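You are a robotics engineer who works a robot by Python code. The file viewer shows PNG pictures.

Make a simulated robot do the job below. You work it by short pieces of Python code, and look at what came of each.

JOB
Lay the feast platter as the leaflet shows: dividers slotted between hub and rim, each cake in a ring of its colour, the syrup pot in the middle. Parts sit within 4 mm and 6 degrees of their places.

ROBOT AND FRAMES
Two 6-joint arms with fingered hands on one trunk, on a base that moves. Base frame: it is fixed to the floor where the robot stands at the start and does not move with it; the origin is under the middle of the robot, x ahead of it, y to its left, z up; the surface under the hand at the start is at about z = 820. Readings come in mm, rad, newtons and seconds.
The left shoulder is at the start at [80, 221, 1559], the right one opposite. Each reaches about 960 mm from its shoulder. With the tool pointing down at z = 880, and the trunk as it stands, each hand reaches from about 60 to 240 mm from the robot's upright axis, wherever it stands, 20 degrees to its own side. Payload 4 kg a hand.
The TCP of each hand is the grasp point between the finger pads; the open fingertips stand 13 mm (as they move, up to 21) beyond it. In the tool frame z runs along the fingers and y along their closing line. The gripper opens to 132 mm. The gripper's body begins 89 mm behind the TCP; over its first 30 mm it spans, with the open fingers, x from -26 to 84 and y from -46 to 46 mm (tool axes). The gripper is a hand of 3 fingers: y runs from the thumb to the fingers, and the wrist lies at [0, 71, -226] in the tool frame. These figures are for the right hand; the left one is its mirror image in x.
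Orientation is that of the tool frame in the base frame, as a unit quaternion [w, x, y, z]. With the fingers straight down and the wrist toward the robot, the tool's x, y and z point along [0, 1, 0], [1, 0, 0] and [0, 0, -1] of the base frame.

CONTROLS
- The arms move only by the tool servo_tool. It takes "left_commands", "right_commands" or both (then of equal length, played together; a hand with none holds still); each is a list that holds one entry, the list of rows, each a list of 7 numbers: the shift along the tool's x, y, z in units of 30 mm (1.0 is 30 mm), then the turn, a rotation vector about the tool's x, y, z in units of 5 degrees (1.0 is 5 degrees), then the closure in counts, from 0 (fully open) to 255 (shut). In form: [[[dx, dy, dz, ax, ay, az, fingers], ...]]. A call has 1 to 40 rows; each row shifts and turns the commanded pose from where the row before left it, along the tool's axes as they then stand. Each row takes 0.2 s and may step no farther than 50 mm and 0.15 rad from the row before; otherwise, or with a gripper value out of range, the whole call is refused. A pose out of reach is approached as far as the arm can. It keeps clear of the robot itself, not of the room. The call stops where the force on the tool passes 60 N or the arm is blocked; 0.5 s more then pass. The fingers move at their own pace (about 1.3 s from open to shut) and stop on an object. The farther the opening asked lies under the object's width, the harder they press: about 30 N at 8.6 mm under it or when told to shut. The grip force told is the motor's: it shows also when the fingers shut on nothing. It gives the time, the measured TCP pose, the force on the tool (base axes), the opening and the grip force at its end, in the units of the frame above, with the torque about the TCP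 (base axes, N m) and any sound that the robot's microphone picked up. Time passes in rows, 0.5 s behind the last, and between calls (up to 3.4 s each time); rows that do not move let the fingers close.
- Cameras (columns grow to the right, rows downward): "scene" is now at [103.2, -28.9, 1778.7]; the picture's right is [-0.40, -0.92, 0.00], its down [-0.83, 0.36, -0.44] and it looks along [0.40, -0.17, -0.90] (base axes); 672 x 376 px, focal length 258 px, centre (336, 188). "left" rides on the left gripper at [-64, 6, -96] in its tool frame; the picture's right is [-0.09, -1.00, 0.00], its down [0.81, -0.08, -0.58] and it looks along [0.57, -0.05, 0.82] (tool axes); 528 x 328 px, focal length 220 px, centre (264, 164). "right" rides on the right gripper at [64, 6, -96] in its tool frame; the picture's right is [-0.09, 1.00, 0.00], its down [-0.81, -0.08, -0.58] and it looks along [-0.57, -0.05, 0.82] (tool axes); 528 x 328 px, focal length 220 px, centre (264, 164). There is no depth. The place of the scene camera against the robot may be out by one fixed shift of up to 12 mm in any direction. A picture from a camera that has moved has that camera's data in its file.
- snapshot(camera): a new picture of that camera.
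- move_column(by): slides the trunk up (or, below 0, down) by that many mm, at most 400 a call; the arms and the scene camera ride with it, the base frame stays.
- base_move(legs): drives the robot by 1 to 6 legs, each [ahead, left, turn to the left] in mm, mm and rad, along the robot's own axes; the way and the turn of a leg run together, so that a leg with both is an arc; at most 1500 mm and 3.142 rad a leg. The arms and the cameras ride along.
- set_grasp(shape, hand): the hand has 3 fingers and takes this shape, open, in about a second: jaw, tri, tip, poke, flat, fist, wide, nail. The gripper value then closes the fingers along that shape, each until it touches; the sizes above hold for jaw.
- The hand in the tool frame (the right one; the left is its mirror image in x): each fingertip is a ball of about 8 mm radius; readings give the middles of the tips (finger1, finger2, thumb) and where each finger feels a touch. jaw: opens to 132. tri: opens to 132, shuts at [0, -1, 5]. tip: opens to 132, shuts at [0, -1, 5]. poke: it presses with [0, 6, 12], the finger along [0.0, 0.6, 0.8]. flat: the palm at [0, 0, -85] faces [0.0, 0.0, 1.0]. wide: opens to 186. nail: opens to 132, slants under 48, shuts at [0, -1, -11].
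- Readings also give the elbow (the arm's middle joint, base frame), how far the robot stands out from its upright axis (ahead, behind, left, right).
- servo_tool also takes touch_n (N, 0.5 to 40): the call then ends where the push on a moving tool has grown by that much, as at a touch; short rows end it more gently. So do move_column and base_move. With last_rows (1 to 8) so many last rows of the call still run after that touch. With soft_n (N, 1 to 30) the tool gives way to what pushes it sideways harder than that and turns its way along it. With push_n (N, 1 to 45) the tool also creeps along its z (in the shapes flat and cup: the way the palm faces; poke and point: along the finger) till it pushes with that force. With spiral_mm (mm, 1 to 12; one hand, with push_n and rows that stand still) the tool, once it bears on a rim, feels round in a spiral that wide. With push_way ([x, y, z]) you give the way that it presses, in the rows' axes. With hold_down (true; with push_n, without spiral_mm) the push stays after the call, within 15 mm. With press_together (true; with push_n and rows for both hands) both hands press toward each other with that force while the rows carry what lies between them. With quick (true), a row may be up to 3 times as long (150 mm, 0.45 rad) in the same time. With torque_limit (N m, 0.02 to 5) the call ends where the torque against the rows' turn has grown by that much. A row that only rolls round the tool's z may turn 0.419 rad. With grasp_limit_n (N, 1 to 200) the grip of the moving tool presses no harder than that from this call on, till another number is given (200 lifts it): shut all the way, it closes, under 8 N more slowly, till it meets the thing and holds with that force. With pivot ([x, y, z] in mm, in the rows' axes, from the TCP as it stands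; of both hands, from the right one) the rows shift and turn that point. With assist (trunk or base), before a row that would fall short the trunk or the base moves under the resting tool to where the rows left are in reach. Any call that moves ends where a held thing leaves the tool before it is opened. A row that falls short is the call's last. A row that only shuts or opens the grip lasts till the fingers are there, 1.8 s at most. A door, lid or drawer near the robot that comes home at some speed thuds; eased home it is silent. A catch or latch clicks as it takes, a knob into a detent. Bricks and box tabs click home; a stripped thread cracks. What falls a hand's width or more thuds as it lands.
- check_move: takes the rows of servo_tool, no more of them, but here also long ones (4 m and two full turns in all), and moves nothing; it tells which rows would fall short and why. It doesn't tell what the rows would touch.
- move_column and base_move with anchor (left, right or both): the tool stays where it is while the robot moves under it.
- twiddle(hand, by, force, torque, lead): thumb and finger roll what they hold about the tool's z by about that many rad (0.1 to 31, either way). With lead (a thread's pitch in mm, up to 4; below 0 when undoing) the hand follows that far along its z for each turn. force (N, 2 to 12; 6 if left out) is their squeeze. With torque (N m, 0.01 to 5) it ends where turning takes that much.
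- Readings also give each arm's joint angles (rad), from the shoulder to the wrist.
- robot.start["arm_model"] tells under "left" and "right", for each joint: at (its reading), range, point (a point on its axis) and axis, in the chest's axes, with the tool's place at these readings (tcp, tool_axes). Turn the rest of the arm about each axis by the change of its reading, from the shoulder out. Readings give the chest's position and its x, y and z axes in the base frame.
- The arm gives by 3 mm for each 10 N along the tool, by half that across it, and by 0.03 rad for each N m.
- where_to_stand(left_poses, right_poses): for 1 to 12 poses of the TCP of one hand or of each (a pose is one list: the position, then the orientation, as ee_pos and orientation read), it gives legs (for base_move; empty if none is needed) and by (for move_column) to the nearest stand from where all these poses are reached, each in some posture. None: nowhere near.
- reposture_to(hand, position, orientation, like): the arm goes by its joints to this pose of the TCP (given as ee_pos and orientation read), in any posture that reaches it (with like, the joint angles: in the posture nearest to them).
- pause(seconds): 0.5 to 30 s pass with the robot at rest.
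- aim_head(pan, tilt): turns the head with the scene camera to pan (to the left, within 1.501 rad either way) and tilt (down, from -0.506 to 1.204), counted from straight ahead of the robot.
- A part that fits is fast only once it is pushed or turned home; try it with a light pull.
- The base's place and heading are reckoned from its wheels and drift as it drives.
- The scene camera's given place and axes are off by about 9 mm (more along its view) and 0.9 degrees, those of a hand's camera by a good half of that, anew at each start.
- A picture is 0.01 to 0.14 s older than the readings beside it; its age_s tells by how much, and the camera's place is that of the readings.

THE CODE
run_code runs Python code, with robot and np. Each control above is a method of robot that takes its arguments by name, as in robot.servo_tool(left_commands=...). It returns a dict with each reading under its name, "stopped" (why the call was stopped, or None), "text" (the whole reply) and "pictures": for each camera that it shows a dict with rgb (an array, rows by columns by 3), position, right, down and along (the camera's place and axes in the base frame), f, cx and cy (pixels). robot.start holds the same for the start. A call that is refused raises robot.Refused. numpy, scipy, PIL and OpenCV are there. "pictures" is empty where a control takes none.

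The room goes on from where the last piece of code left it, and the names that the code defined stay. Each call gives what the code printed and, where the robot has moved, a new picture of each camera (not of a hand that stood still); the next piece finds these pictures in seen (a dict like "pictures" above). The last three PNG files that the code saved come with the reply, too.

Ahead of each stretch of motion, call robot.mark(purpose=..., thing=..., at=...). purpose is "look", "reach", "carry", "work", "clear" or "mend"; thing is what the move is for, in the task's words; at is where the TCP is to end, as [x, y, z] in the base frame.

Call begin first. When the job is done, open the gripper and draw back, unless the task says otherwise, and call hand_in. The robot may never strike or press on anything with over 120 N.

Request:
begin()

```text
The code runs in /workdir/runs/start0.
time_s: 0.0
left_ee_pos: [600.7, 220.3, 942.0]
left_orientation: [-0.001, 0.708, 0.707, -0.001]
left_wrist_force: [-0.4, 1.3, 0.9]
left_ft_torque: [-0.01, -0.02, -0.02]
left_opening: 132.0
left_grasp_force: 0.0
left_shape: jaw
left_fingertips: [[-12.0, 74.3, 5.2], [12.3, 74.3, 4.9], [0.2, -74.9, 3.6]]
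left_joint angles: [0.0, 0.679, 0.0, 0.641, 0.0, -2.016, 0.0]
left_elbow: [347.1, 218.3, 1292.9]
right_ee_pos: [600.2, -221.2, 942.7]
right_orientation: [0.0, 0.707, 0.707, -0.001]
right_wrist_force: [-0.5, 0.3, -0.4]
right_ft_torque: [0.0, 0.01, -0.02]
right_opening: 131.6
right_grasp_force: 0.0
right_shape: jaw
right_fingertips: [[11.6, 73.9, 5.1], [-12.1, 73.8, 5.4], [0.0, -75.6, 3.4]]
right_joint angles: [0.0, 0.679, 0.0, 0.642, 0.0, -2.018, 0.0]
right_elbow: [342.7, -218.4, 1292.2]
trunk travel left (down, up): [-812.0, 28.0]
robot x, y, heading: [0.2, -3.1, 0.005]
stands out: [726.0, 290.0, 292.0, 293.0]
chest position: [5.3, 0.0, 1558.7]
chest axes: [[1.0, 0.0, -0.0036], [0.0, 1.0, 0.0], [0.0036, 0.0, 1.0]]
head pan, tilt: [-0.408, 1.117]
at 0 s; pictures: scene, right, left
```

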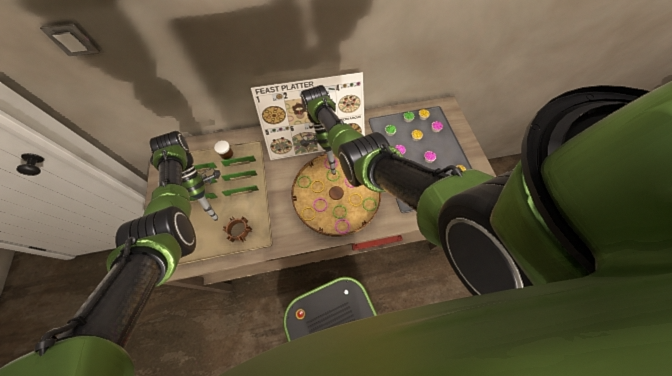

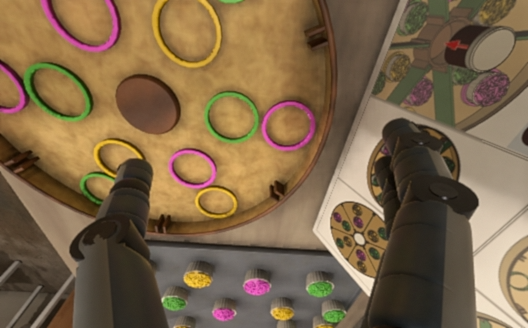

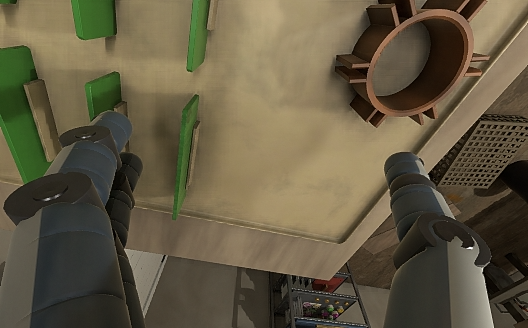

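```python
import numpy as np, cv2, os, pickle
from PIL import Image
print(os.getcwd())
st=robot.start
print(st.keys())
for k,p in st['pictures'].items():
    print(k,{a:(b if a!='rgb' else b.shape) for a,b in p.items()})
print(st['arm_model'])
def save(img,name,s=1,crop=None):
    if crop is not None:
        x0,y0,x1,y1=crop
        img=img[y0:y1,x0:x1]
    if s!=1:
        img=cv2.resize(img,None,fx=s,fy=s,interpolation=cv2.INTER_CUBIC)
    Image.fromarray(img).save(name)
P0=st['pictures']
save(P0['scene']['rgb'],'s_a.png',4,(130,60,500,280))
save(P0['right']['rgb'],'r_a.png',2.5)
save(P0['left']['rgb'],'l_a.png',2.5)
```

```text
/workdir/runs/start0
dict_keys(['stopped', 'text', 'time_s', 'left_ee_pos', 'left_orientation', 'left_wrist_force', 'left_ft_torque', 'left_opening', 'left_grasp_force', 'left_shape', 'left_fingertips', 'left_joint angles', 'left_elbow', 'right_ee_pos', 'right_orientation', 'right_wrist_force', 'right_ft_torque', 'right_opening', 'right_grasp_force', 'right_shape', 'right_fingertips', 'right_joint angles', 'right_elbow', 'trunk travel left (down, up)', 'robot x, y, heading', 'stands out', 'chest position', 'chest axes', 'head pan, tilt', 'pictures', 'arm_model'])
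scene {'position': array([ 103.2,  -28.9, 1778.7]), 'right': array([-0.3968, -0.9179,  0.0014]), 'down': array([-0.8267,  0.3567, -0.4351]), 'along': array([ 0.3989, -0.1738, -0.9004]), 'f': 257.9, 'cx': 336.0, 'cy': 188.0, 'age_s': 0.023, 'rgb': (376, 672, 3)}
right {'position': array([ 606.7, -158.3, 1039.2]), 'right': array([ 9.957e-01, -9.260e-02, -2.000e-04]), 'down': array([-0.0756, -0.814 ,  0.576 ]), 'along': array([-0.0535, -0.5735, -0.8175]), 'f': 219.5, 'cx': 264.0, 'cy': 164.0, 'age_s': 0.04, 'rgb': (328, 528, 3)}
left {'position': array([ 604.9,  157.9, 1038.4]), 'right': array([-9.958e-01, -9.150e-02,  1.000e-04]), 'down': array([-0.0748,  0.8145,  0.5753]), 'along': array([-0.0528,  0.5729, -0.8179]), 'f': 219.5, 'cx': 264.0, 'cy': 164.0, 'age_s': 0.035, 'rgb': (328, 528, 3)}
{'left': {'at': [0.0, 0.67963, 0.0, 0.64019, 0.0, -2.01568, 0.0], 'range': [[-1.8675, 1.8675], [-1.15192, 2.16421], [0.0, 0.0], [0.03491, 2.56563], [-2.86234, 2.86234], [-2.00713, 2.00713], [-3.00197, 3.00197]], 'point': [[74.0, 220.8, 104.0], [74.4, 220.8, 0.4], [145.4, 220.9, -86.8], [340.6, 220.9, -266.5], [437.4, 220.9, -330.1], [662.9, 220.9, -387.0], [618.2, 220.9, -440.9]], 'axis': [[-0.0036, 0.0, 1.0], [0.0, -1.0, 0.0], [0.0, 0.0, 0.0], [0.0, -1.0, 0.0], [-0.9695, 0.0, 0.2449], [0.0001, -1.0, 0.0], [0.6383, 0.0001, 0.7698]], 'slides': [False, False, False, False, False, False, False], 'tcp': [593.5, 220.9, -613.0], 'tool_axes': [[-0.0001, 1.0, 0.0], [1.0, 0.0001, 0.0059], [0.0059, 0.0, -1.0]]}, 'right': {'at': [0.0, 0.67946, 0.0, 0.64246, 0.0, -2.01778, 0.0], 'range': [[-1.8675, 1.8675], [-1.15192, 2.16421], [0.0, 0.0], [0.03491, 2.56563], [-2.86234, 2.86234], [-2.00713, 2.00713], [-3.00197, 3.00197]], 'point': [[74.0, -220.8, 104.0], [74.4, -220.8, 0.4], [145.4, -220.8, -86.8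], [340.5, -220.8, -266.5], [437.5, -220.8, -329.9], [663.1, -220.8, -386.3], [618.4, -220.8, -440.2]], 'axis': [[0.0036, 0.0, -1.0], [0.0, -1.0, 0.0], [0.0, 0.0, 0.0], [0.0, -1.0, 0.0], [0.9701, 0.0, -0.2428], [0.0, -1.0, 0.0001], [-0.6383, 0.0, -0.7698]], 'slides': [False, False, False, False, False, False, False], 'tcp': [593.7, -220.8, -612.4], 'tool_axes': [[0.0, 1.0, -0.0001], [1.0, 0.0, 0.0059], [0.0059, -0.0001, -1.0]]}}
at 0 s; pictures: s_a.png, r_a.png, l_a.png
```

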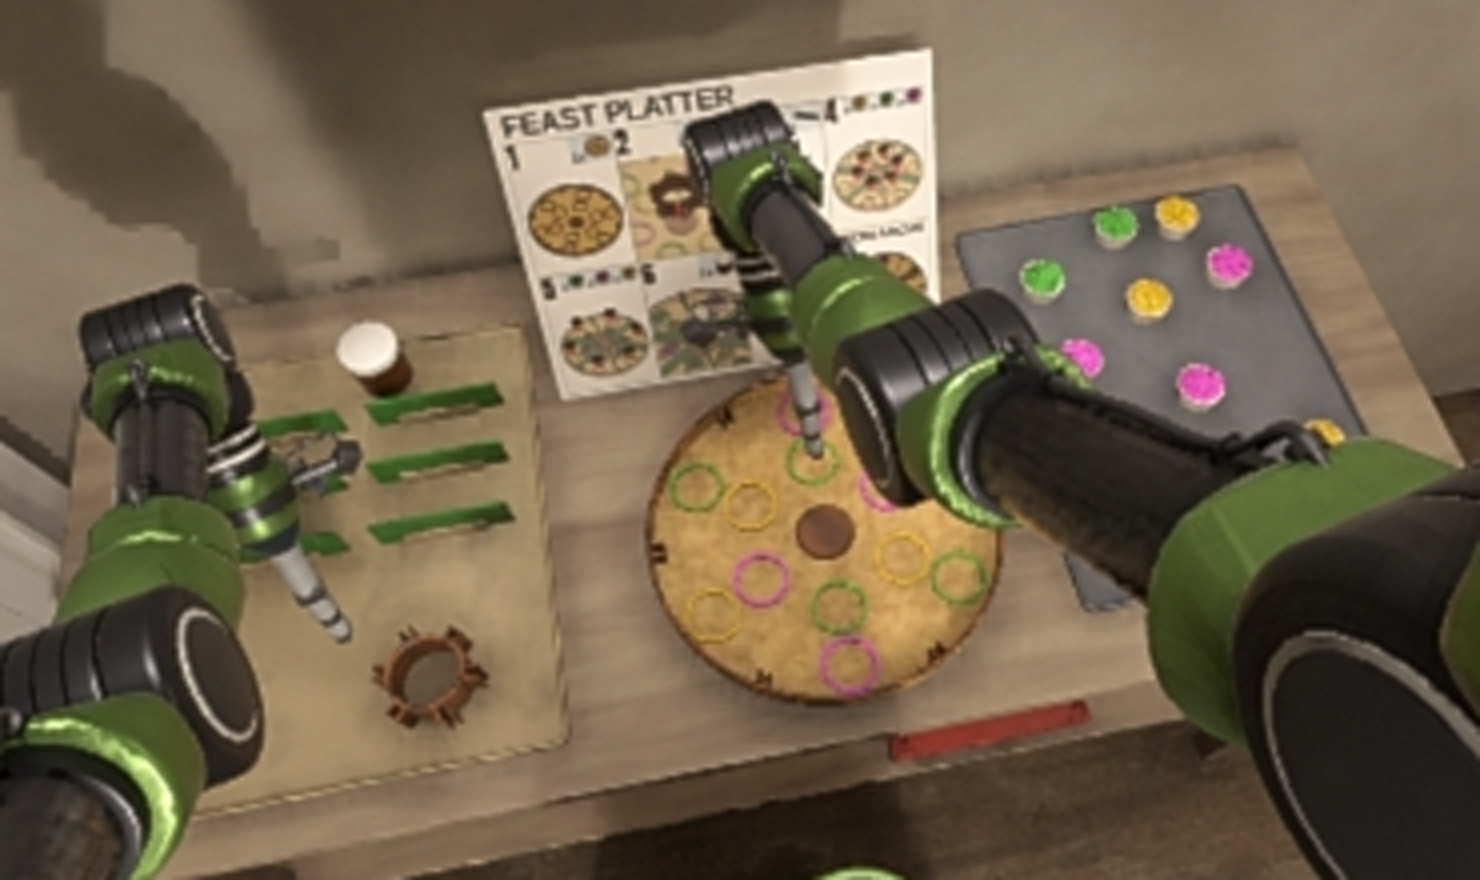

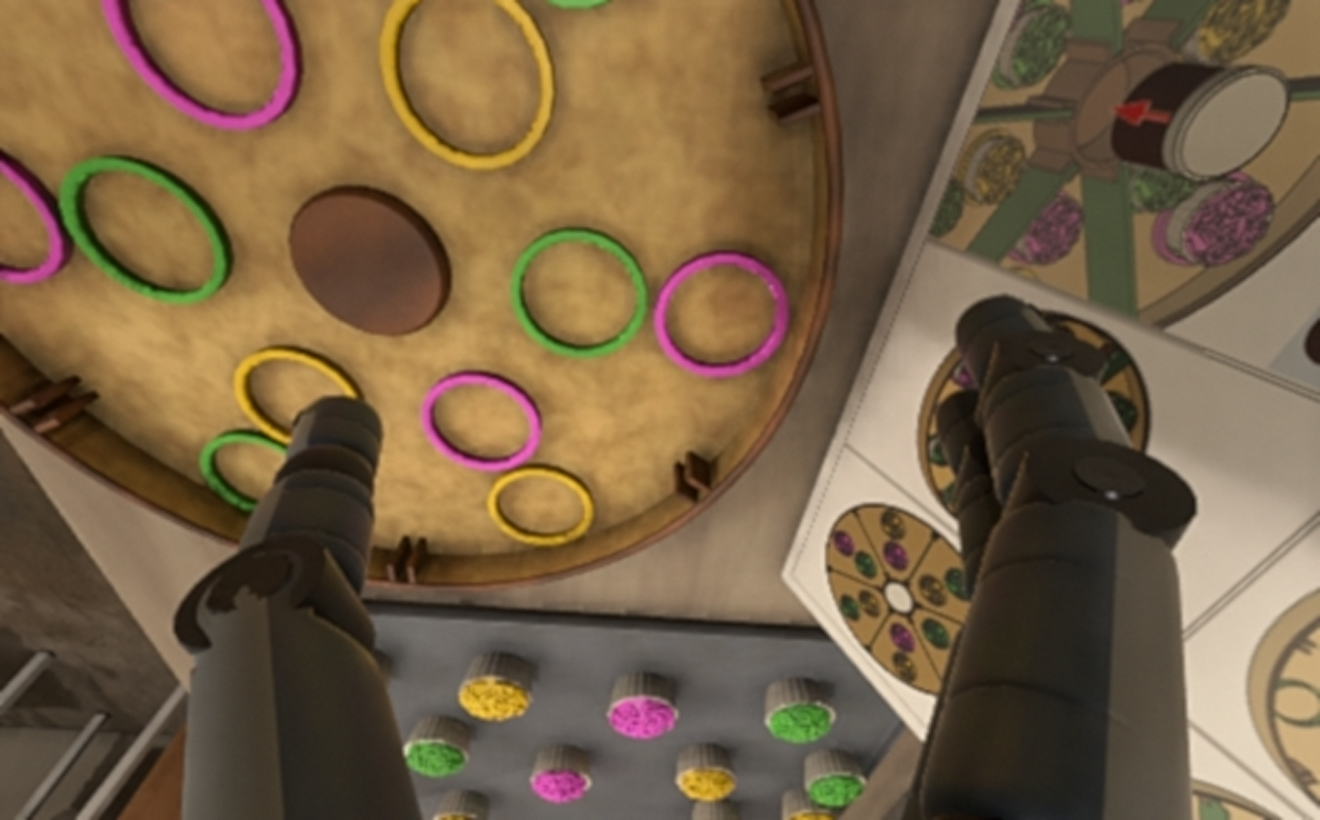

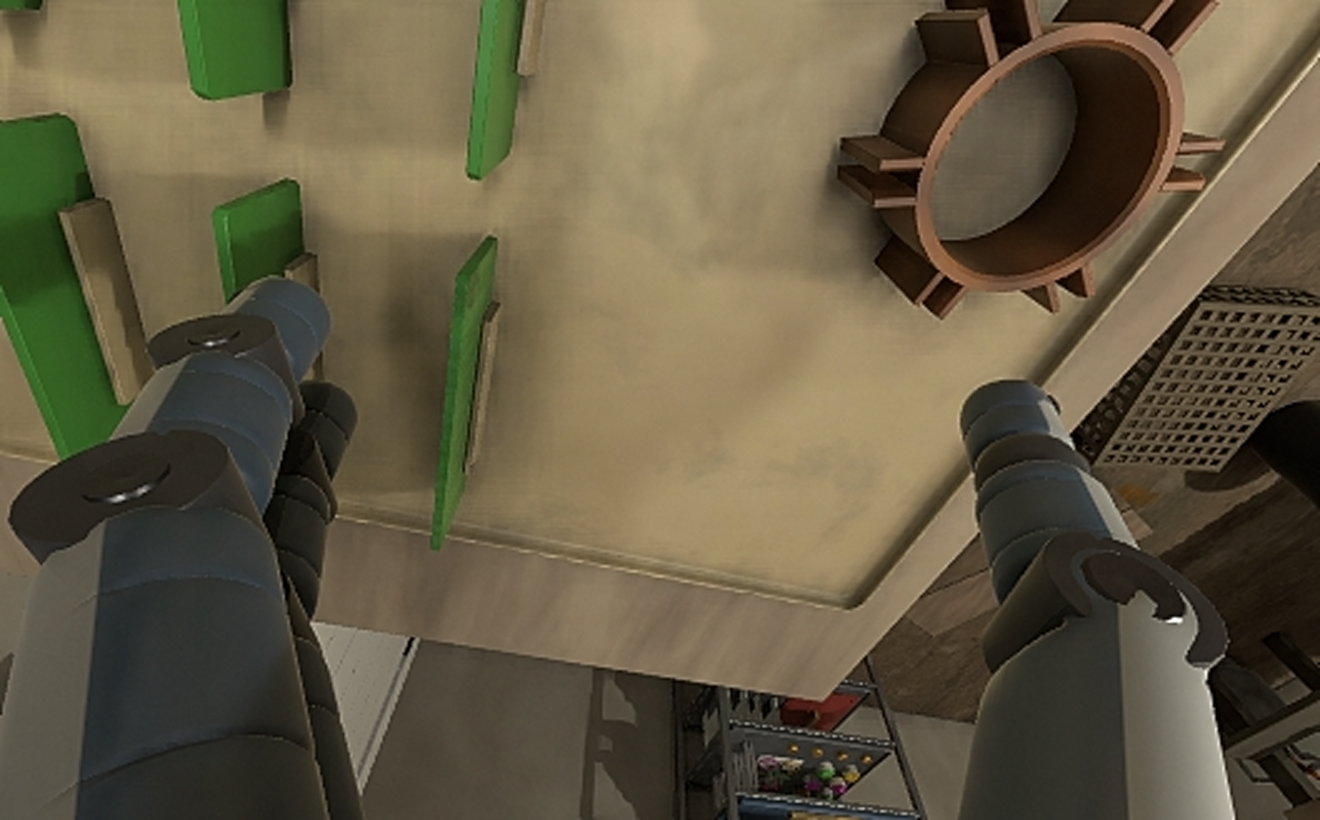

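```python
from scipy.spatial.transform import Rotation as Rot
from scipy.optimize import least_squares
np.set_printoptions(precision=2,suppress=True,linewidth=160)
def camR(p): return np.array([p['right'],p['down'],p['along']]).T
def proj(p,X):
    X=np.asarray(X,float); Y=(X-p['position'])@camR(p)
    return np.stack([p['cx']+p['f']*Y[...,0]/Y[...,2],p['cy']+p['f']*Y[...,1]/Y[...,2]],-1)
def ray(p,uv):
    uv=np.asarray(uv,float)
    d=np.stack([(uv[...,0]-p['cx'])/p['f'],(uv[...,1]-p['cy'])/p['f'],np.ones(uv.shape[:-1])],-1)@camR(p).T
    return d
def back(p,uv,z):
    d=ray(p,uv); t=(z-p['position'][2])/d[...,2]
    return p['position']+d*t[...,None]
def ortho(p,z,xr,yr,res=1.0,grid=50):
    xs=np.arange(xr[1],xr[0],-res); ys=np.arange(yr[1],yr[0],-res)
    X,Y=np.meshgrid(xs,ys,indexing='ij')
    W=np.stack([X,Y,np.full_like(X,z)],-1)
    uv=proj(p,W).astype(np.float32)-0.5
    dep=(W-p['position'])@p['along']
    im=cv2.remap(p['rgb'],uv[...,0],uv[...,1],cv2.INTER_CUBIC)
    im[dep<0]=0
    im=np.ascontiguousarray(im)
    if grid:
        for x in np.arange(np.ceil(xr[0]/grid)*grid,xr[1],grid):
            r=int(round((xr[1]-x)/res)); cv2.putText(im,str(int(x)),(2,r-2),0,0.4,(255,255,255),1)
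            for y in np.arange(np.ceil(yr[0]/grid)*grid,yr[1],grid):
                c=int(round((yr[1]-y)/res)); cv2.drawMarker(im,(c,r),(0,255,255),cv2.MARKER_CROSS,7,1)
        for y in np.arange(np.ceil(yr[0]/grid)*grid,yr[1],grid):
            c=int(round((yr[1]-y)/res)); cv2.putText(im,str(int(y)),(c-12,12),0,0.4,(255,255,255),1)
    return im
save(ortho(P0['scene'],825,(250,900),(-850,450),0.9),'o_s.png')
save(ortho(P0['right'],828,(300,750),(-450,-50),0.45),'o_r.png')
save(ortho(P0['left'],825,(300,800),(50,450),0.5),'o_l.png')
```

```text
at 0 s; pictures: o_s.png, o_r.png, o_l.png
```

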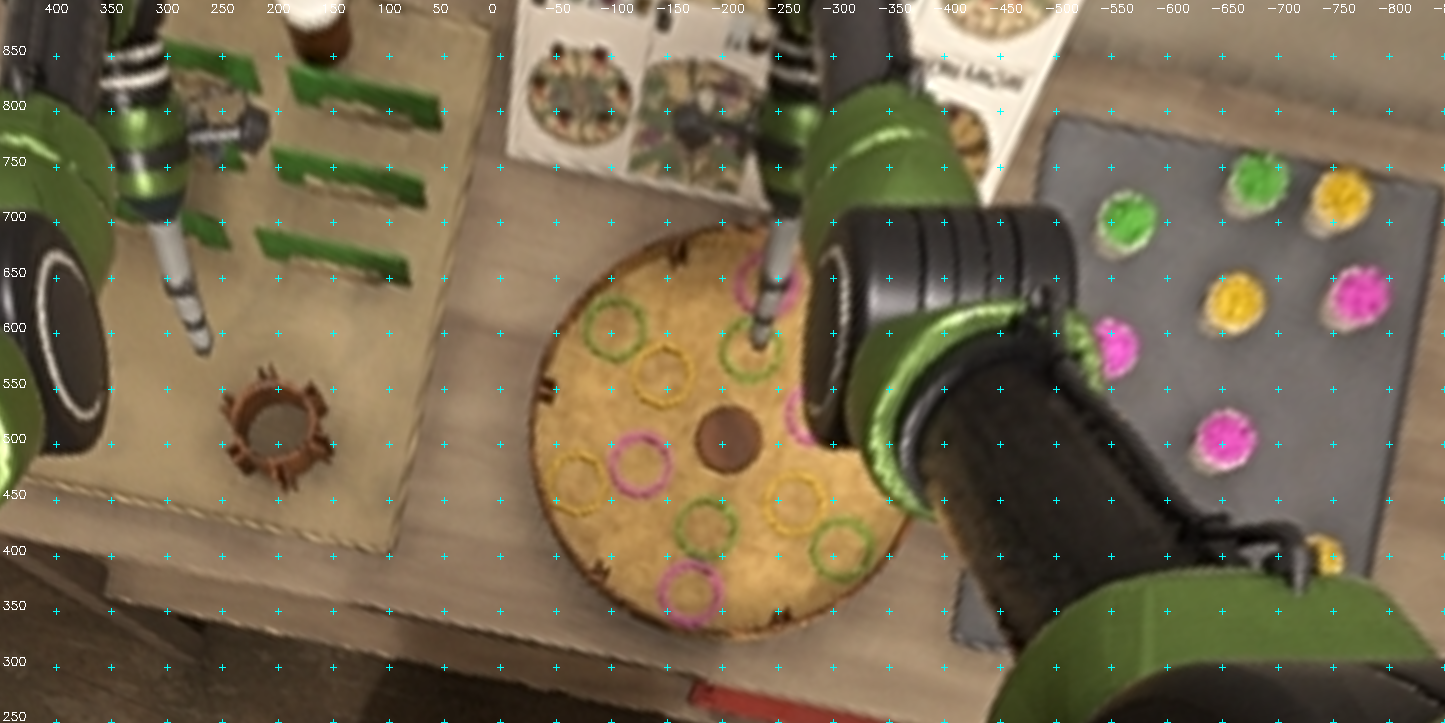

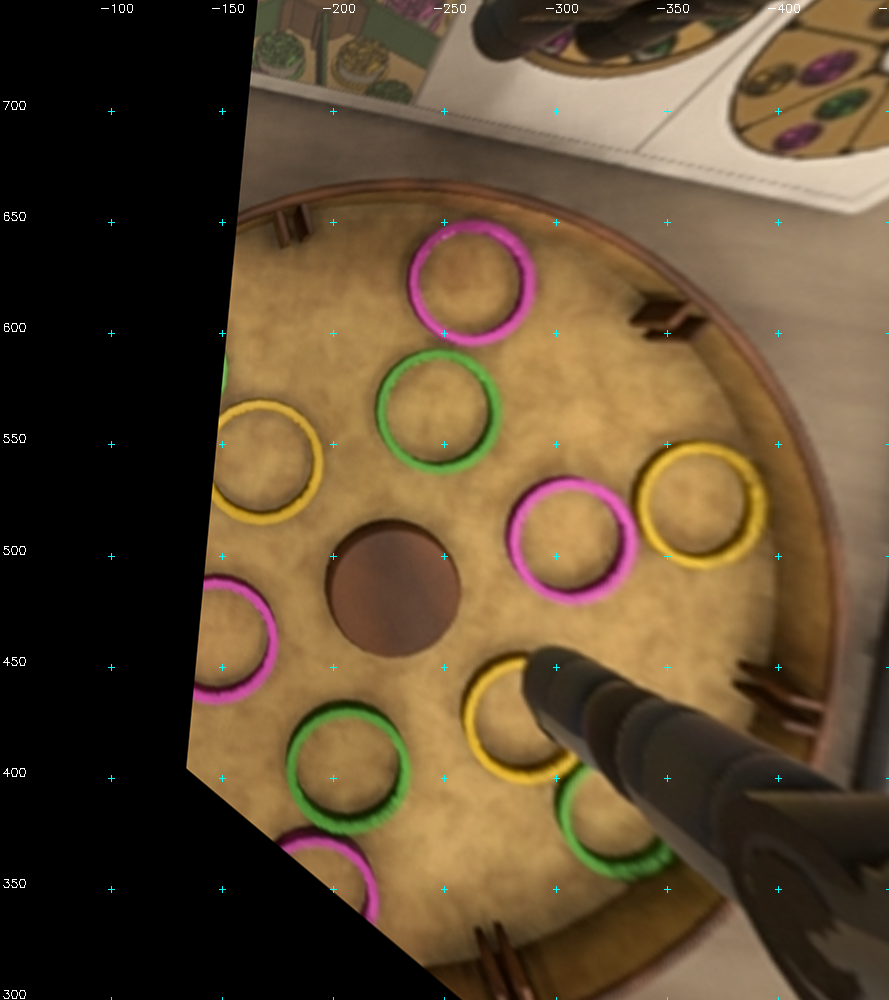

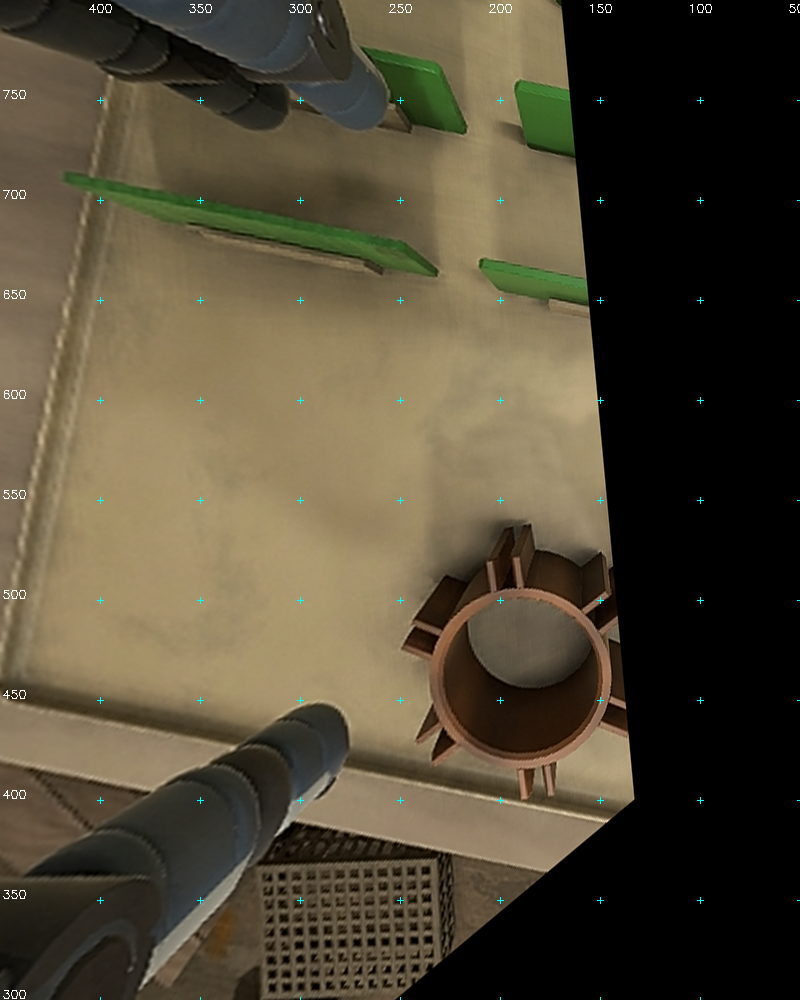

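```python
AM=st['arm_model']
def q2R(q): return Rot.from_quat([q[1],q[2],q[3],q[0]]).as_matrix()
def R2q(R):
    q=Rot.from_matrix(R).as_quat(); return [q[3],q[0],q[1],q[2]]
def rodr(a,t):
    K=np.array([[0,-a[2],a[1]],[a[2],0,-a[0]],[-a[1],a[0],0]])
    return np.eye(3)+np.sin(t)*K+(1-np.cos(t))*K@K
JI=[0,1,3,4,5,6]
def fk(h,q,chest,pts=False):
    m=AM[h]; R=np.eye(3); t=np.zeros(3); P=[]
    for i in range(7):
        a=np.array(m['axis'][i]); p=np.array(m['point'][i])
        P.append(R@p+t)
        if np.linalg.norm(a)<.5: continue
        a=a/np.linalg.norm(a); Ri=rodr(a,q[i]-m['at'][i])
        t=R@(p-Ri@p)+t; R=R@Ri
    cp,cR=chest
    pos=cp+cR@(R@np.array(m['tcp'])+t); Rt=cR@R@np.array(m['tool_axes']).T
    if pts: return pos,Rt,[cp+cR@x for x in P]
    return pos,Rt
def chest_of(r): return np.array(r['chest position']),np.array(r['chest axes']).T
CH=chest_of(st)
for h in ['left','right']:
    print(fk(h,st[h+'_joint angles'],CH,True), st[h+'_ee_pos'])
def ik(h,pos,R,q0,chest):
    rg=np.array(AM[h]['range'])[JI]
    def full(x):
        q=np.zeros(7); q[JI]=x; return q
    def f(x):
        p,Rt=fk(h,full(x),chest)
        return np.r_[(p-pos),300*Rot.from_matrix(Rt@R.T).as_rotvec()]
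    x0=np.clip(np.array(q0)[JI],rg[:,0]+1e-4,rg[:,1]-1e-4)
    s=least_squares(f,x0,bounds=(rg[:,0],rg[:,1]))
    return full(s.x),np.linalg.norm(s.fun)
Rdown=np.array([[0,1,0],[1,0,0],[0,0,-1.]]).T
def Rz(d): return Rot.from_euler('z',d,degrees=True).as_matrix()
def Ryaw(d): return Rz(d)@Rdown
for h,pts in [('left',[(485,185,850),(660,150,850),(820,120,850),(830,290,850),(486,-226,860),(400,-270,860),(590,-200,860),(470,-330,860)]),('right',[(486,-226,860),(350,-190,850),(620,-260,850),(580,-120,850),(690,-700,850),(600,-560,850),(380,-730,850),(380,-480,850)])]:
    for p in pts:
        out=[]
        for sgn in (1,-1):
            q=np.array(st[h+'_joint angles']); o=[]
            for yaw in range(0,200,20):
                q,e=ik(h,np.array(p,float),Ryaw(sgn*yaw),q,CH)
                o.append('%d:%s'%(sgn*yaw,'%.2f'%q[5] if e<1 else 'X'))
            out.append(' '.join(o))
        print(h,p); print('   ',out[0]); print('   ',out[1])
```

```text
(array([596.41, 220.9 , 943.46]), array([[-0.,  1.,  0.],
       [ 1.,  0., -0.],
       [ 0.,  0., -1.]]), [array([  79.67,  220.8 , 1662.43]), array([  79.7 ,  220.8 , 1558.83]), array([ 150.33,  220.9 , 1471.33]), array([ 344.77,  220.9 , 1290.81]), array([ 441.35,  220.9 , 1226.88]), array([ 666.66,  220.9 , 1169.2 ]), array([ 621.76,  220.9 , 1115.47])]) [600.7, 220.3, 942.0]
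(array([ 596.3 , -220.8 ,  943.82]), array([[-0.,  1.,  0.],
       [ 1., -0., -0.],
       [-0.,  0., -1.]]), [array([  79.67, -220.8 , 1662.43]), array([  79.7 , -220.8 , 1558.83]), array([ 150.35, -220.8 , 1471.34]), array([ 344.72, -220.8 , 1290.85]), array([ 441.43, -220.8 , 1227.01]), array([ 666.77, -220.8 , 1169.59]), array([ 621.82, -220.8 , 1115.91])]) [600.2, -221.2, 942.7]
left (485, 185, 850)
    0:-1.94 20:-1.91 40:-1.83 60:-1.71 80:-1.54 100:-1.34 120:-1.12 140:-0.89 160:-0.72 180:X
    0:-1.94 -20:-1.93 -40:-1.88 -60:-1.78 -80:-1.63 -100:-1.45 -120:-1.23 -140:-1.00 -160:-0.79 -180:-0.67
left (660, 150, 850)
    0:X 20:X 40:X 60:X 80:X 100:X 120:X 140:X 160:X 180:X
    0:X -20:X -40:X -60:X -80:X -100:X -120:X -140:X -160:X -180:X
left (820, 120, 850)
    0:X 20:X 40:X 60:X 80:X 100:X 120:X 140:X 160:X 180:X
    0:X -20:X -40:X -60:X -80:X -100:X -120:X -140:X -160:X -180:X
left (830, 290, 850)
    0:X 20:X 40:X 60:X 80:X 100:X 120:X 140:X 160:X 180:X
    0:X -20:X -40:X -60:X -80:X -100:X -120:X -140:X -160:X -180:X
left (486, -226, 860)
    0:X 20:X 40:X 60:X 80:X 100:-0.53 120:X 140:X 160:X 180:X
    0:X -20:X -40:X -60:X -80:X -100:X -120:X -140:X -160:X -180:X
left (400, -270, 860)
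    0:X 20:X 40:X 60:X 80:X 100:X 120:X 140:X 160:X 180:X
    0:X -20:X -40:X -60:X -80:X -100:X -120:X -140:X -160:X -180:X
left (590, -200, 860)
    0:X 20:X 40:X 60:X 80:X 100:X 120:X 140:X 160:X 180:X
    0:X -20:X -40:X -60:X -80:X -100:X -120:X -140:X -160:X -180:X
left (470, -330, 860)
    0:X 20:X 40:X 60:X 80:X 100:X 120:X 140:X 160:X 180:X
    0:X -20:X -40:X -60:X -80:X -100:X -120:X -140:X -160:X -180:X
right (486, -226, 860)
    0:-1.99 20:-1.96 40:-1.89 60:-1.77 80:-1.61 100:-1.41 120:-1.19 140:-0.97 160:-0.78 180:X
    0:-1.99 -20:-1.97 -40:-1.90 -60:-1.78 -80:-1.62 -100:-1.43 -120:-1.21 -140:-0.98 -160:-0.79 -180:X
right (350, -190, 850)
    0:X 20:X 40:-1.99 60:-1.88 80:-1.72 100:-1.53 120:-1.30 140:-1.05 160:-0.79 180:-0.62
    0:X -20:X -40:-1.92 -60:-1.78 -80:-1.60 -100:-1.39 -120:-1.14 -140:-0.88 -160:-0.66 -180:X
right (620, -260, 850)
    0:X 20:X 40:X 60:X 80:X 100:X 120:X 140:X 160:X 180:X
    0:X -20:X -40:X -60:X -80:X -100:X -120:X -140:X -160:X -180:X
right (580, -120, 850)
    0:X 20:X 40:X 60:X 80:X 100:X 120:X 140:X 160:X 180:X
    0:X -20:X -40:X -60:X -80:X -100:X -120:X -140:X -160:X -180:X
right (690, -700, 850)
    0:X 20:X 40:X 60:X 80:X 100:X 120:X 140:X 160:X 180:X
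    0:X -20:X -40:X -60:X -80:X -100:X -120:X -140:X -160:X -180:X
right (600, -560, 850)
    0:X 20:X 40:X 60:X 80:X 100:X 120:X 140:X 160:X 180:X
    0:X -20:X -40:X -60:X -80:X -100:X -120:X -140:X -160:X -180:X
right (380, -730, 850)
    0:X 20:X 40:X 60:X 80:X 100:X 120:X 140:X 160:X 180:X
    0:X -20:X -40:X -60:X -80:X -100:X -120:X -140:X -160:X -180:X
right (380, -480, 850)
    0:-1.87 20:-1.75 40:-1.59 60:-1.40 80:-1.17 100:-0.94 120:-0.75 140:X 160:X 180:X
    0:-1.87 -20:-1.94 -40:-1.97 -60:-1.94 -80:-1.88 -100:-1.76 -120:-1.61 -140:-1.41 -160:-1.19 -180:-0.96
at 0 s; pictures: none, as the robot has not moved
```

```python
def zoom(img,name,crop,s,step=10,gamma=1.0,pts=None,lines=None):
    x0,y0,x1,y1=crop
    im=img[y0:y1,x0:x1]
    if gamma!=1: im=(255*(im/255.)**gamma).astype(np.uint8)
    im=np.ascontiguousarray(cv2.resize(im,None,fx=s,fy=s,interpolation=cv2.INTER_CUBIC))
    if step:
        for x in range((x0//step+1)*step,x1,step):
            c=int((x-x0)*s); cv2.line(im,(c,0),(c,6),(255,255,0),1); cv2.putText(im,str(x),(c-12,18),0,0.38,(255,255,0),1)
        for y in range((y0//step+1)*step,y1,step):
            r=int((y-y0)*s); cv2.line(im,(0,r),(6,r),(255,255,0),1); cv2.putText(im,str(y),(8,r+4),0,0.38,(255,255,0),1)
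    if lines is not None:
        for L in lines:
            L=np.asarray(L); 
            if not np.isfinite(L).all() or np.abs(L).max()>3000: continue
            Q=((L-[x0,y0])*s-0.5)*16
            cv2.polylines(im,[Q.astype(np.int32)],False,(0,255,255),1,cv2.LINE_AA,4)
    if pts is not None:
        for u in np.asarray(pts).reshape(-1,2):
            cv2.circle(im,(int(((u[0]-x0)*s-.5)*16),int(((u[1]-y0)*s-.5)*16)),24,(255,0,0),-1,cv2.LINE_AA,4)
    Image.fromarray(im).save(name)
zoom(P0['left']['rgb'],'a.png',(325,0,505,140),7,gamma=0.7)
zoom(P0['left']['rgb'],'b.png',(0,0,240,230),4.5,gamma=0.8)
zoom(P0['scene']['rgb'],'c.png',(245,65,375,165),10)
```

```text
at 0 s; pictures: a.png, b.png, c.png
```

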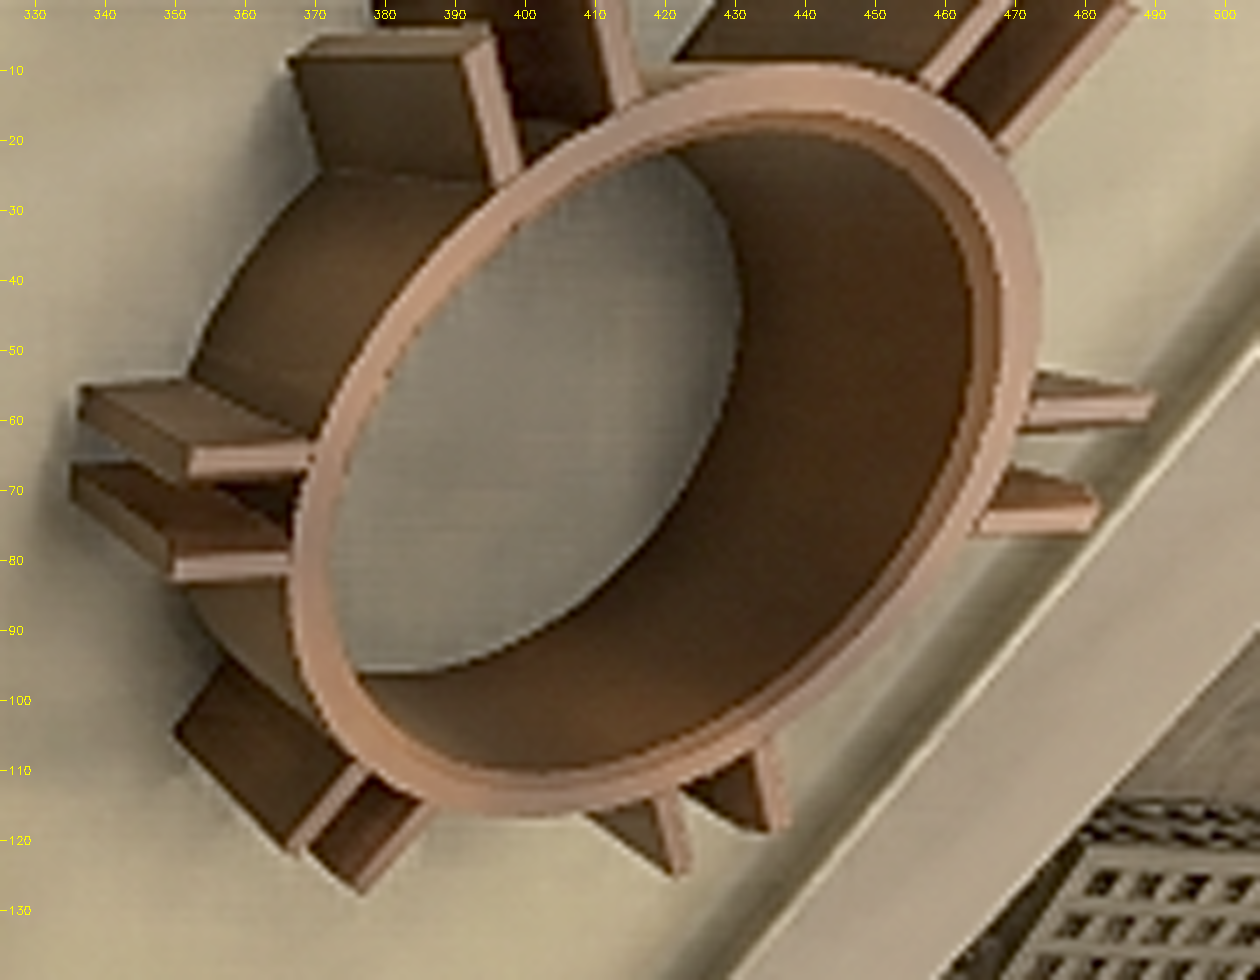

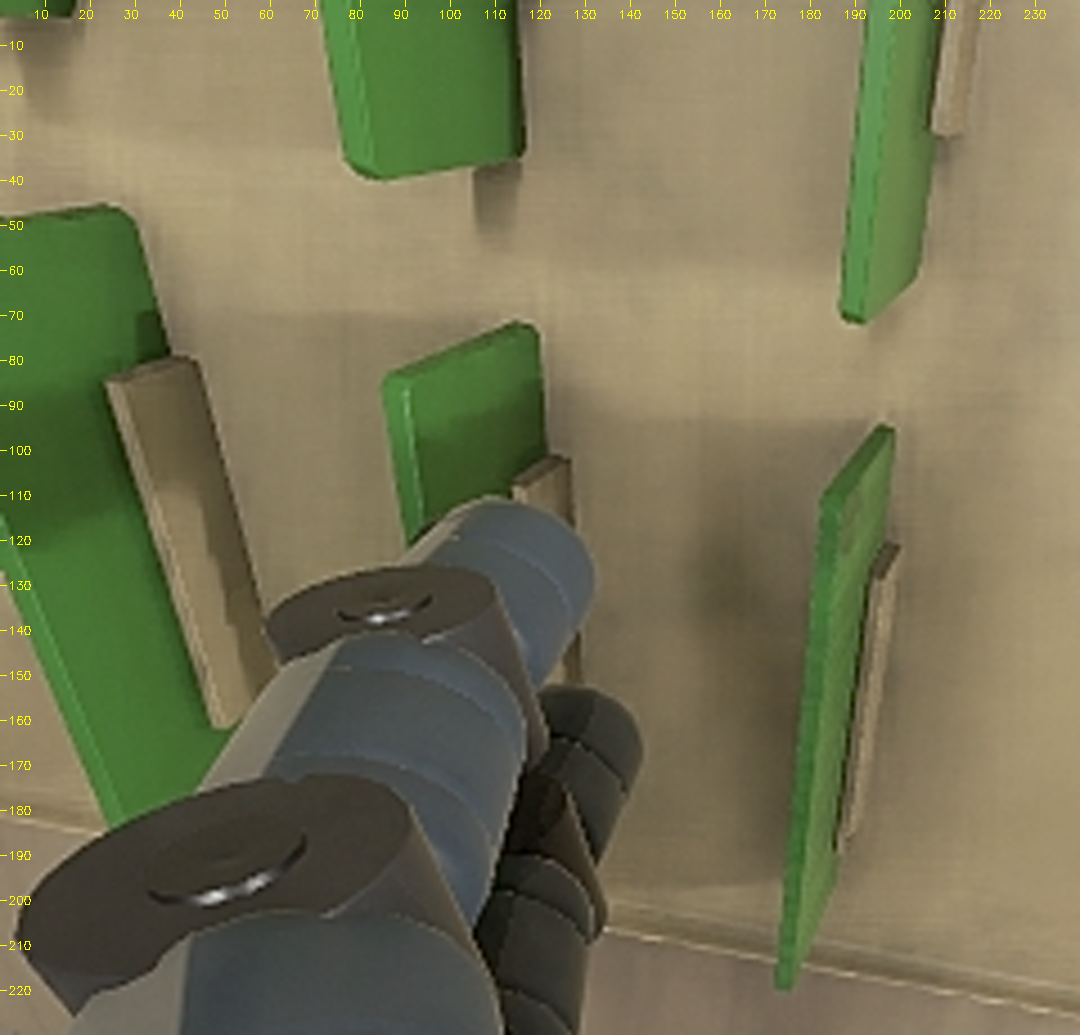

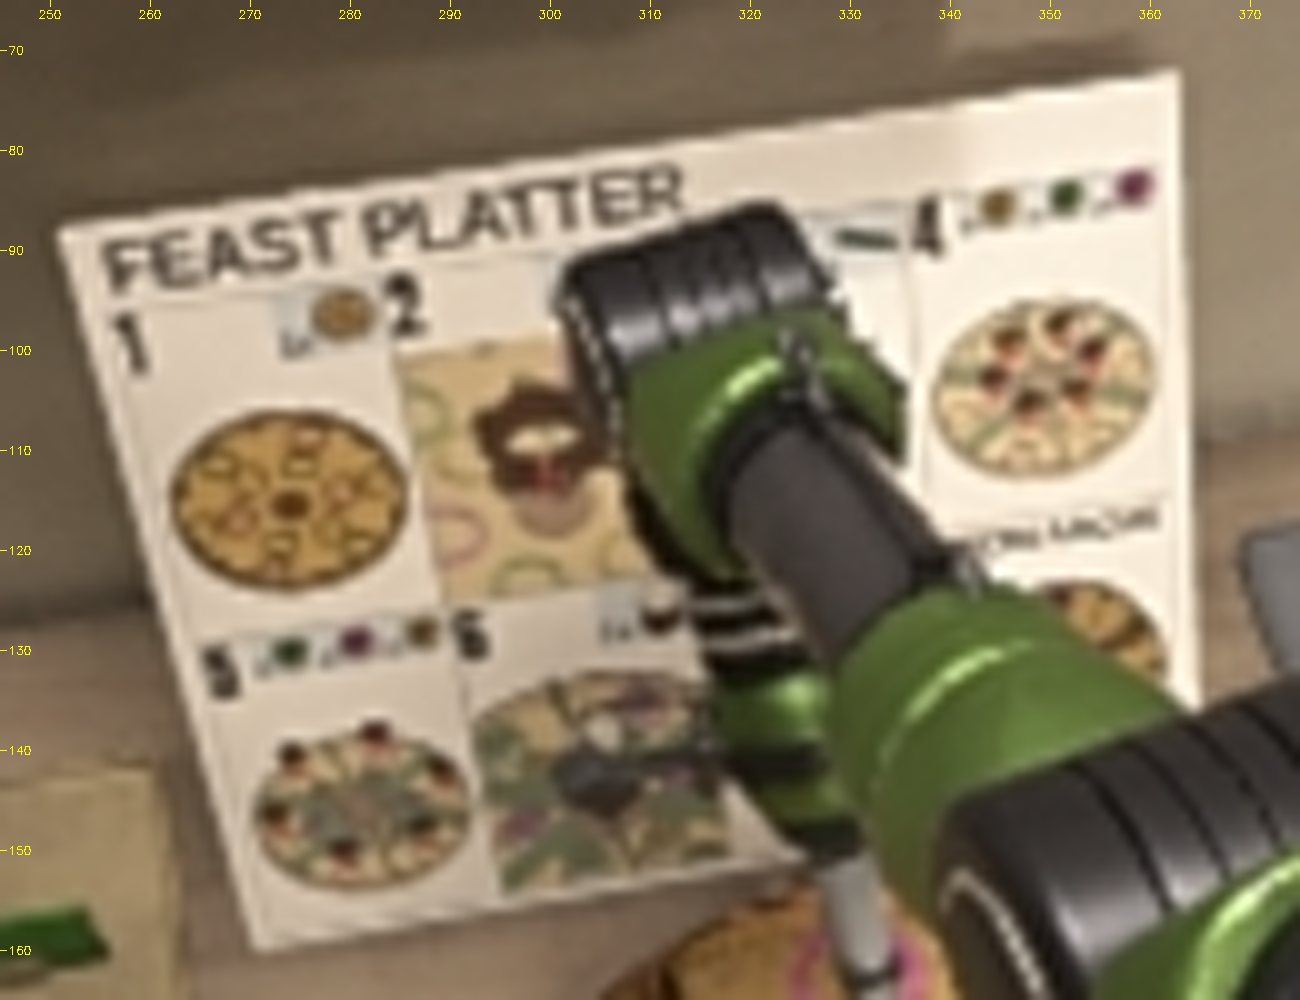

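```python
pl=P0['left']
def z2p(pts,x0,y0,s): return np.array(pts,float)/s+[x0,y0]
top_out=z2p([(800,62),(900,72),(1000,160),(1042,300),(1020,440),(960,560),(850,680),(700,780),(540,817),(400,790),(320,700),(292,570),(320,430),(400,290),(540,160),(680,85)],325,0,7)
top_in=z2p([(800,112),(900,130),(975,210),(1000,330),(970,480),(900,590),(780,700),(640,760),(520,770),(410,740),(345,650),(325,560),(350,440),(430,315),(560,195),(690,130)],325,0,7)
bot_in=z2p([(675,155),(720,210),(742,300),(720,430),(650,540),(560,615),(450,668),(370,673)],325,0,7)
bot_out=z2p([(320,180),(250,260),(192,375)],325,0,7)
def circ(P):
    A=np.c_[2*P[:,0],2*P[:,1],np.ones(len(P))]; b=(P[:,:2]**2).sum(1); c=np.linalg.lstsq(A,b,rcond=None)[0]
    r=np.sqrt(c[2]+c[0]**2+c[1]**2); return c[:2],r,np.std(np.hypot(*(P[:,:2]-c[:2]).T))
print('bot_in',circ(back(pl,bot_in,824)))
for z in (850,854,858,862):
    print(z,circ(back(pl,top_out,z)),circ(back(pl,top_in,z)))
c=circ(back(pl,bot_in,824))[0]
print(np.hypot(*(back(pl,bot_out,824)[:,:2]-c).T))
# fin tips: bottom outer corner, top outer corner
for b,t in [((80,412),(190,474)),((72,466),(173,558)),((290,65),(462,52)),((175,735),(292,855))]:
    B=back(pl,z2p([b],325,0,7),824)[0]; d=ray(pl,z2p([t],325,0,7))[0]
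    k=((B-pl['position'])[:2]@d[:2])/(d[:2]@d[:2]); T=pl['position']+k*d
    print(B,T,np.hypot(*(B[:2]-c)),np.degrees(np.arctan2(*(B[:2]-c)[::-1])))
# divider 4
for b,t in [((893,430),(838,495))]:
    B=back(pl,z2p([b],0,0,4.5),824)[0]; d=ray(pl,z2p([t],0,0,4.5))[0]
    k=((B-pl['position'])[:2]@d[:2])/(d[:2]@d[:2]); T=pl['position']+k*d
    print(B,T, back(pl,z2p([(790,990),(776,988),(822,497)],0,0,4.5),T[2]))
ps=P0['scene']
BL=back(ps,[270.5,160.],822); print(BL)
pr=P0['right']; print(back(pr,[313.,230.],822),back(pr,[400.,0.],822))
for ang in (40,50,60,70):
    u=np.array([np.cos(np.radians(-12))*np.cos(np.radians(ang)),np.sin(np.radians(-12))*np.cos(np.radians(ang)),np.sin(np.radians(ang))])
    w=np.array([-np.sin(np.radians(12)),-np.cos(np.radians(12)),0]); n=np.cross(u,w)
    o=[]
    for uv in ([251.,87.5],[363.,72.]):
        d=ray(ps,uv); X=ps['position']+d*((BL-ps['position'])@n)/(d@n); o.append((X,round((X-BL)@u),round((X-BL)@w)))
    print(ang,o)
```

```text
bot_in (array([487.23, 184.52]), np.float64(32.27274323490798), np.float64(0.22306171711938175))
850 (array([477.68, 186.22]), np.float64(40.155051567615615), np.float64(0.32232022309975616)) (array([477.63, 185.51]), np.float64(35.6262203313748), np.float64(0.5492352893691544))
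854 (array([480.38, 185.62]), np.float64(39.302502702059435), np.float64(0.31547690626110936)) (array([480.34, 184.92]), np.float64(34.86982499525309), np.float64(0.5375742428858086))
858 (array([483.08, 185.02]), np.float64(38.44995383650768), np.float64(0.3086335894224492)) (array([483.04, 184.33]), np.float64(34.11342965912791), np.float64(0.5259131964024902))
862 (array([485.78, 184.42]), np.float64(37.597404970954955), np.float64(0.3017902725838058)) (array([485.74, 183.75]), np.float64(33.357034323009714), np.float64(0.5142521499191737))
[37.31 37.3  37.12]
[537.14 187.81 824.  ] [536.77 186.93 864.73] 50.023652745693305 3.7778452913753924
[536.38 194.19 824.  ] [536.78 194.92 867.03] 50.091983517200866 11.134276633345644
[523.45 150.21 824.  ] [523.55 149.27 864.81] 49.88904435266601 -43.44988613322031
[511.68 228.03 824.  ] [511.25 227.46 866.23] 49.914406237429574 60.6724833497877
[662.5  232.34 824.  ] [663.08 231.88 863.11] [[690.92 371.42 863.11]
 [694.49 370.96 863.11]
 [666.07 232.54 863.11]]
[763.89  -5.81 822.  ]
[ 655.93 -441.09  822.  ] [ 714.59 -162.25  822.  ]
40 [(array([ 992.32,  -39.62, 1015.38]), 301, -14), (array([ 894.21, -495.71, 1014.43]), 299, 452)]
50 [(array([ 952.22,  -39.14, 1049.8 ]), 297, -7), (array([ 858.71, -474.76, 1048.73]), 296, 439)]
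60 [(array([ 911.83,  -38.65, 1084.48]), 303, 1), (array([ 822.93, -453.65, 1083.3 ]), 302, 426)]
70 [(array([ 868.52,  -38.13, 1121.66]), 319, 10), (array([ 784.54, -430.99, 1120.39]), 318, 412)]
at 0 s; pictures: none, as the robot has not moved
```

```python
LOG=[]; S={}
def note(r,tag=''):
    for k,v in r.items():
        if k not in('pictures','text'): S[k]=v
    LOG.append(dict(tag=tag,r={k:v for k,v in r.items() if k!='pictures'},S=dict(S),pics=r.get('pictures',{})))
    return r
note(st,'start')
def pose(h,s=None):
    s=s or S
    return np.array(s[h+'_ee_pos'],float),q2R(s[h+'_orientation'])
def yaw_of(R): 
    M=R@Rdown.T; return np.degrees(np.arctan2(M[1,0]-M[0,1],M[0,0]+M[1,1]))
YAW={'left':0.,'right':0.}; GRIP={'left':0.,'right':0.}
def cur_yaw(h):
    y=yaw_of(pose(h)[1]); return y+360*np.round((YAW[h]-y)/360)
def c_of(op): return float(np.clip(255*(1-op/132.),0,255))
def path(h,wps,v=42.,w=7.8,blend=40.,acc=3,n=None,start=None,vend=None):
    """wps: list of (pos,yaw,closure[,tilt rotvec in base]) ; returns absolute poses per row"""
    p0,R0=start or pose(h); y0=cur_yaw(h) if start is None else yaw_of(R0)+360*np.round((YAW[h]-yaw_of(R0))/360)
    t0=Rot.from_matrix(R0@Ryaw(y0).T).as_rotvec()
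    K=[np.r_[p0,y0,GRIP[h],t0]]
    for wp in wps:
        K.append(np.r_[wp[0],K[-1][3] if wp[1] is None else wp[1],K[-1][4] if wp[2] is None else wp[2],wp[3] if len(wp)>3 else np.zeros(3)])
    K=np.array(K,float)
    D=[K[0]]
    for i in range(1,len(K)-1):
        a,b,c=K[i-1],K[i],K[i+1]
        la,lc=np.linalg.norm((b-a)[:3])+1e-9,np.linalg.norm((c-b)[:3])+1e-9
        bl=blend[i-1] if hasattr(blend,'__len__') else blend
        A=b+(a-b)*min(.5 if i>1 else .9,bl/la); C=b+(c-b)*min(.5 if i<len(K)-2 else .9,bl/lc)
        for t in np.linspace(0,1,20): D.append((1-t)**2*A+2*t*(1-t)*b+t*t*C)
    D.append(K[-1]); D=np.array(D); d=np.diff(D,axis=0)
    ds=np.maximum(np.linalg.norm(d[:,:3],axis=1)/v,np.hypot(d[:,3],np.degrees(np.linalg.norm(d[:,5:],axis=1)))/w)+1e-9
    s=np.r_[0,np.cumsum(ds)]; L=s[-1]
    N=max(2,int(np.ceil(L)))
    while True:
        i=np.arange(N); prof=np.minimum(1,np.minimum((i+1)/acc,(N-i)/(acc+.5)))
        if prof.sum()>=L and (n is None or N>=n): break
        N+=1
    u=np.cumsum(prof)/prof.sum()*L
    Q=np.stack([np.interp(u,s,D[:,k]) for k in range(D.shape[1])],1)
    return (p0,R0),[(q[:3],Rot.from_rotvec(q[5:]).as_matrix()@Ryaw(q[3]),q[4],q[3]) for q in Q]
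def rows_of(pp):
    (p,R),L=pp; rows=[]
    for q,Rn,c,_ in L:
        rows.append([*map(float,R.T@(q-p)/30),*map(float,np.degrees(Rot.from_matrix(R.T@Rn).as_rotvec())/5),float(round(c))]); p,R=q,Rn
    return rows
def show(r,h):
    p,R=pose(h)
    print(h,'t',r['time_s'],'stop',r['stopped'],'pos',p,'yaw %.2f'%cur_yaw(h),'tilt',np.degrees(R[:2,2]),'F',r.get(h+'_wrist_force'),'T',r.get(h+'_ft_torque'),'open',r.get(h+'_opening'),'grip',r.get(h+'_grasp_force'),'q',r.get(h+'_joint angles'),'chest',r.get('chest position'))
def run(h,pp,tag='',extra=0,**kw):
    rows=rows_of(pp); rows+=[[0,0,0,0,0,0,rows[-1][6]]]*extra
    r=robot.servo_tool(**{h+'_commands':[rows]},**kw); note(r,tag)
    YAW[h]=pp[1][-1][3]; GRIP[h]=rows[-1][6]
    show(r,h); print('   rows',len(rows),'err',pose(h)[0]-pp[1][-1][0],'log',len(LOG)-1)
    return r
def check(h,pp):
    r=robot.check_move(**{h+'_commands':[rows_of(pp)]}); return r['text']
pp=path('right',[((580,-250,1075),78,0)])
print(check('right',pp))
robot.mark(purpose='look',thing='leaflet',at=[580,-250,1075])
r=run('right',pp,'leaflet')
print(r['text']); print(r['pictures'].keys())
zoom(r['pictures']['right']['rgb'],'a.png',(0,0,528,328),2.6,step=0)
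im=cv2.imread('a.png'); cv2.imwrite('a.png',im[::-1,::-1])
zoom(r['pictures']['scene']['rgb'],'c.png',(245,65,375,165),10)
```

```text
right hand would fall short: row 2, 3, 4, 5, 6, 7, 8, 9, 10, 11, 12, 13 (row 2: joint 5 at its end (1 is at the shoulder); short by 11.0 mm and 0.087 rad; another posture of the arm reaches the last pose; with assist the robot looks for a place from which the rows are in reach)
right fingertips at the last pose, as now bent (base frame): [[582.0, -175.0, 1071.0], [605.0, -180.0, 1071.0], [563.0, -323.0, 1072.0]]
right t 0.9 stop None pos [ 602.1 -221.4  945. ] yaw 2.59 tilt [-0.24  0.08] F [0.4, -0.6, 0.5] T [-0.02, 0.01, -0.03] open 131.6 grip 0.0 q [-0.005, 0.688, 0.0, 0.634, -0.03, -2.019, -0.044] chest [5.4, 0.1, 1558.7]
   rows 13 err [  22.1   28.6 -130. ] log 1
time_s: 0.9
left_ee_pos: [600.4, 220.3, 941.5]
left_orientation: [-0.002, 0.708, 0.707, -0.001]
left_wrist_force: [-0.1, 0.1, -0.1]
left_ft_torque: [0.02, 0.01, -0.02]
left_opening: 132.0
left_grasp_force: 0.0
left_shape: jaw
left_fingertips: [[-12.0, 74.3, 5.2], [12.3, 74.3, 4.9], [0.2, -74.9, 3.6]]
left_joint angles: [0.0, 0.681, 0.0, 0.637, 0.0, -2.014, 0.0]
left_elbow: [347.1, 218.3, 1292.9]
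right_ee_pos: [602.1, -221.4, 945.0]
right_orientation: [-0.002, 0.691, 0.723, -0.001]
right_wrist_force: [0.4, -0.6, 0.5]
right_ft_torque: [-0.02, 0.01, -0.03]
right_opening: 131.6
right_grasp_force: 0.0
right_shape: jaw
right_fingertips: [[11.6, 73.9, 5.1], [-12.1, 73.8, 5.4], [0.0, -75.6, 3.4]]
right_joint angles: [-0.005, 0.688, 0.0, 0.634, -0.03, -2.019, -0.044]
right_elbow: [346.7, -220.2, 1295.3]
right hand out of reach, approached as far as the arm can: row 2 (row 2: joint 5 at its end (1 is at the shoulder); short by 7.0 mm and 0.07 rad)
right joints allow a turn about the tool's z of: [2.967, -2.967]
trunk travel left (down, up): [-812.0, 28.0]
robot x, y, heading: [0.2, -3.1, 0.005]
stands out: [729.0, 290.0, 293.0, 293.0]
chest position: [5.4, 0.1, 1558.7]
chest axes: [[1.0, 0.0, -0.0037], [0.0, 1.0, -0.0001], [0.0037, 0.0001, 1.0]]
head pan, tilt: [-0.408, 1.117]
dict_keys([])
Traceback (most recent call last):
  File "code6", line 65, in <module>
    zoom(r['pictures']['right']['rgb'],'a.png',(0,0,528,328),2.6,step=0)
         ~~~~~~~~~~~~~^^^^^^^^^
KeyError: 'right'
at 1 s; pictures: scene
```

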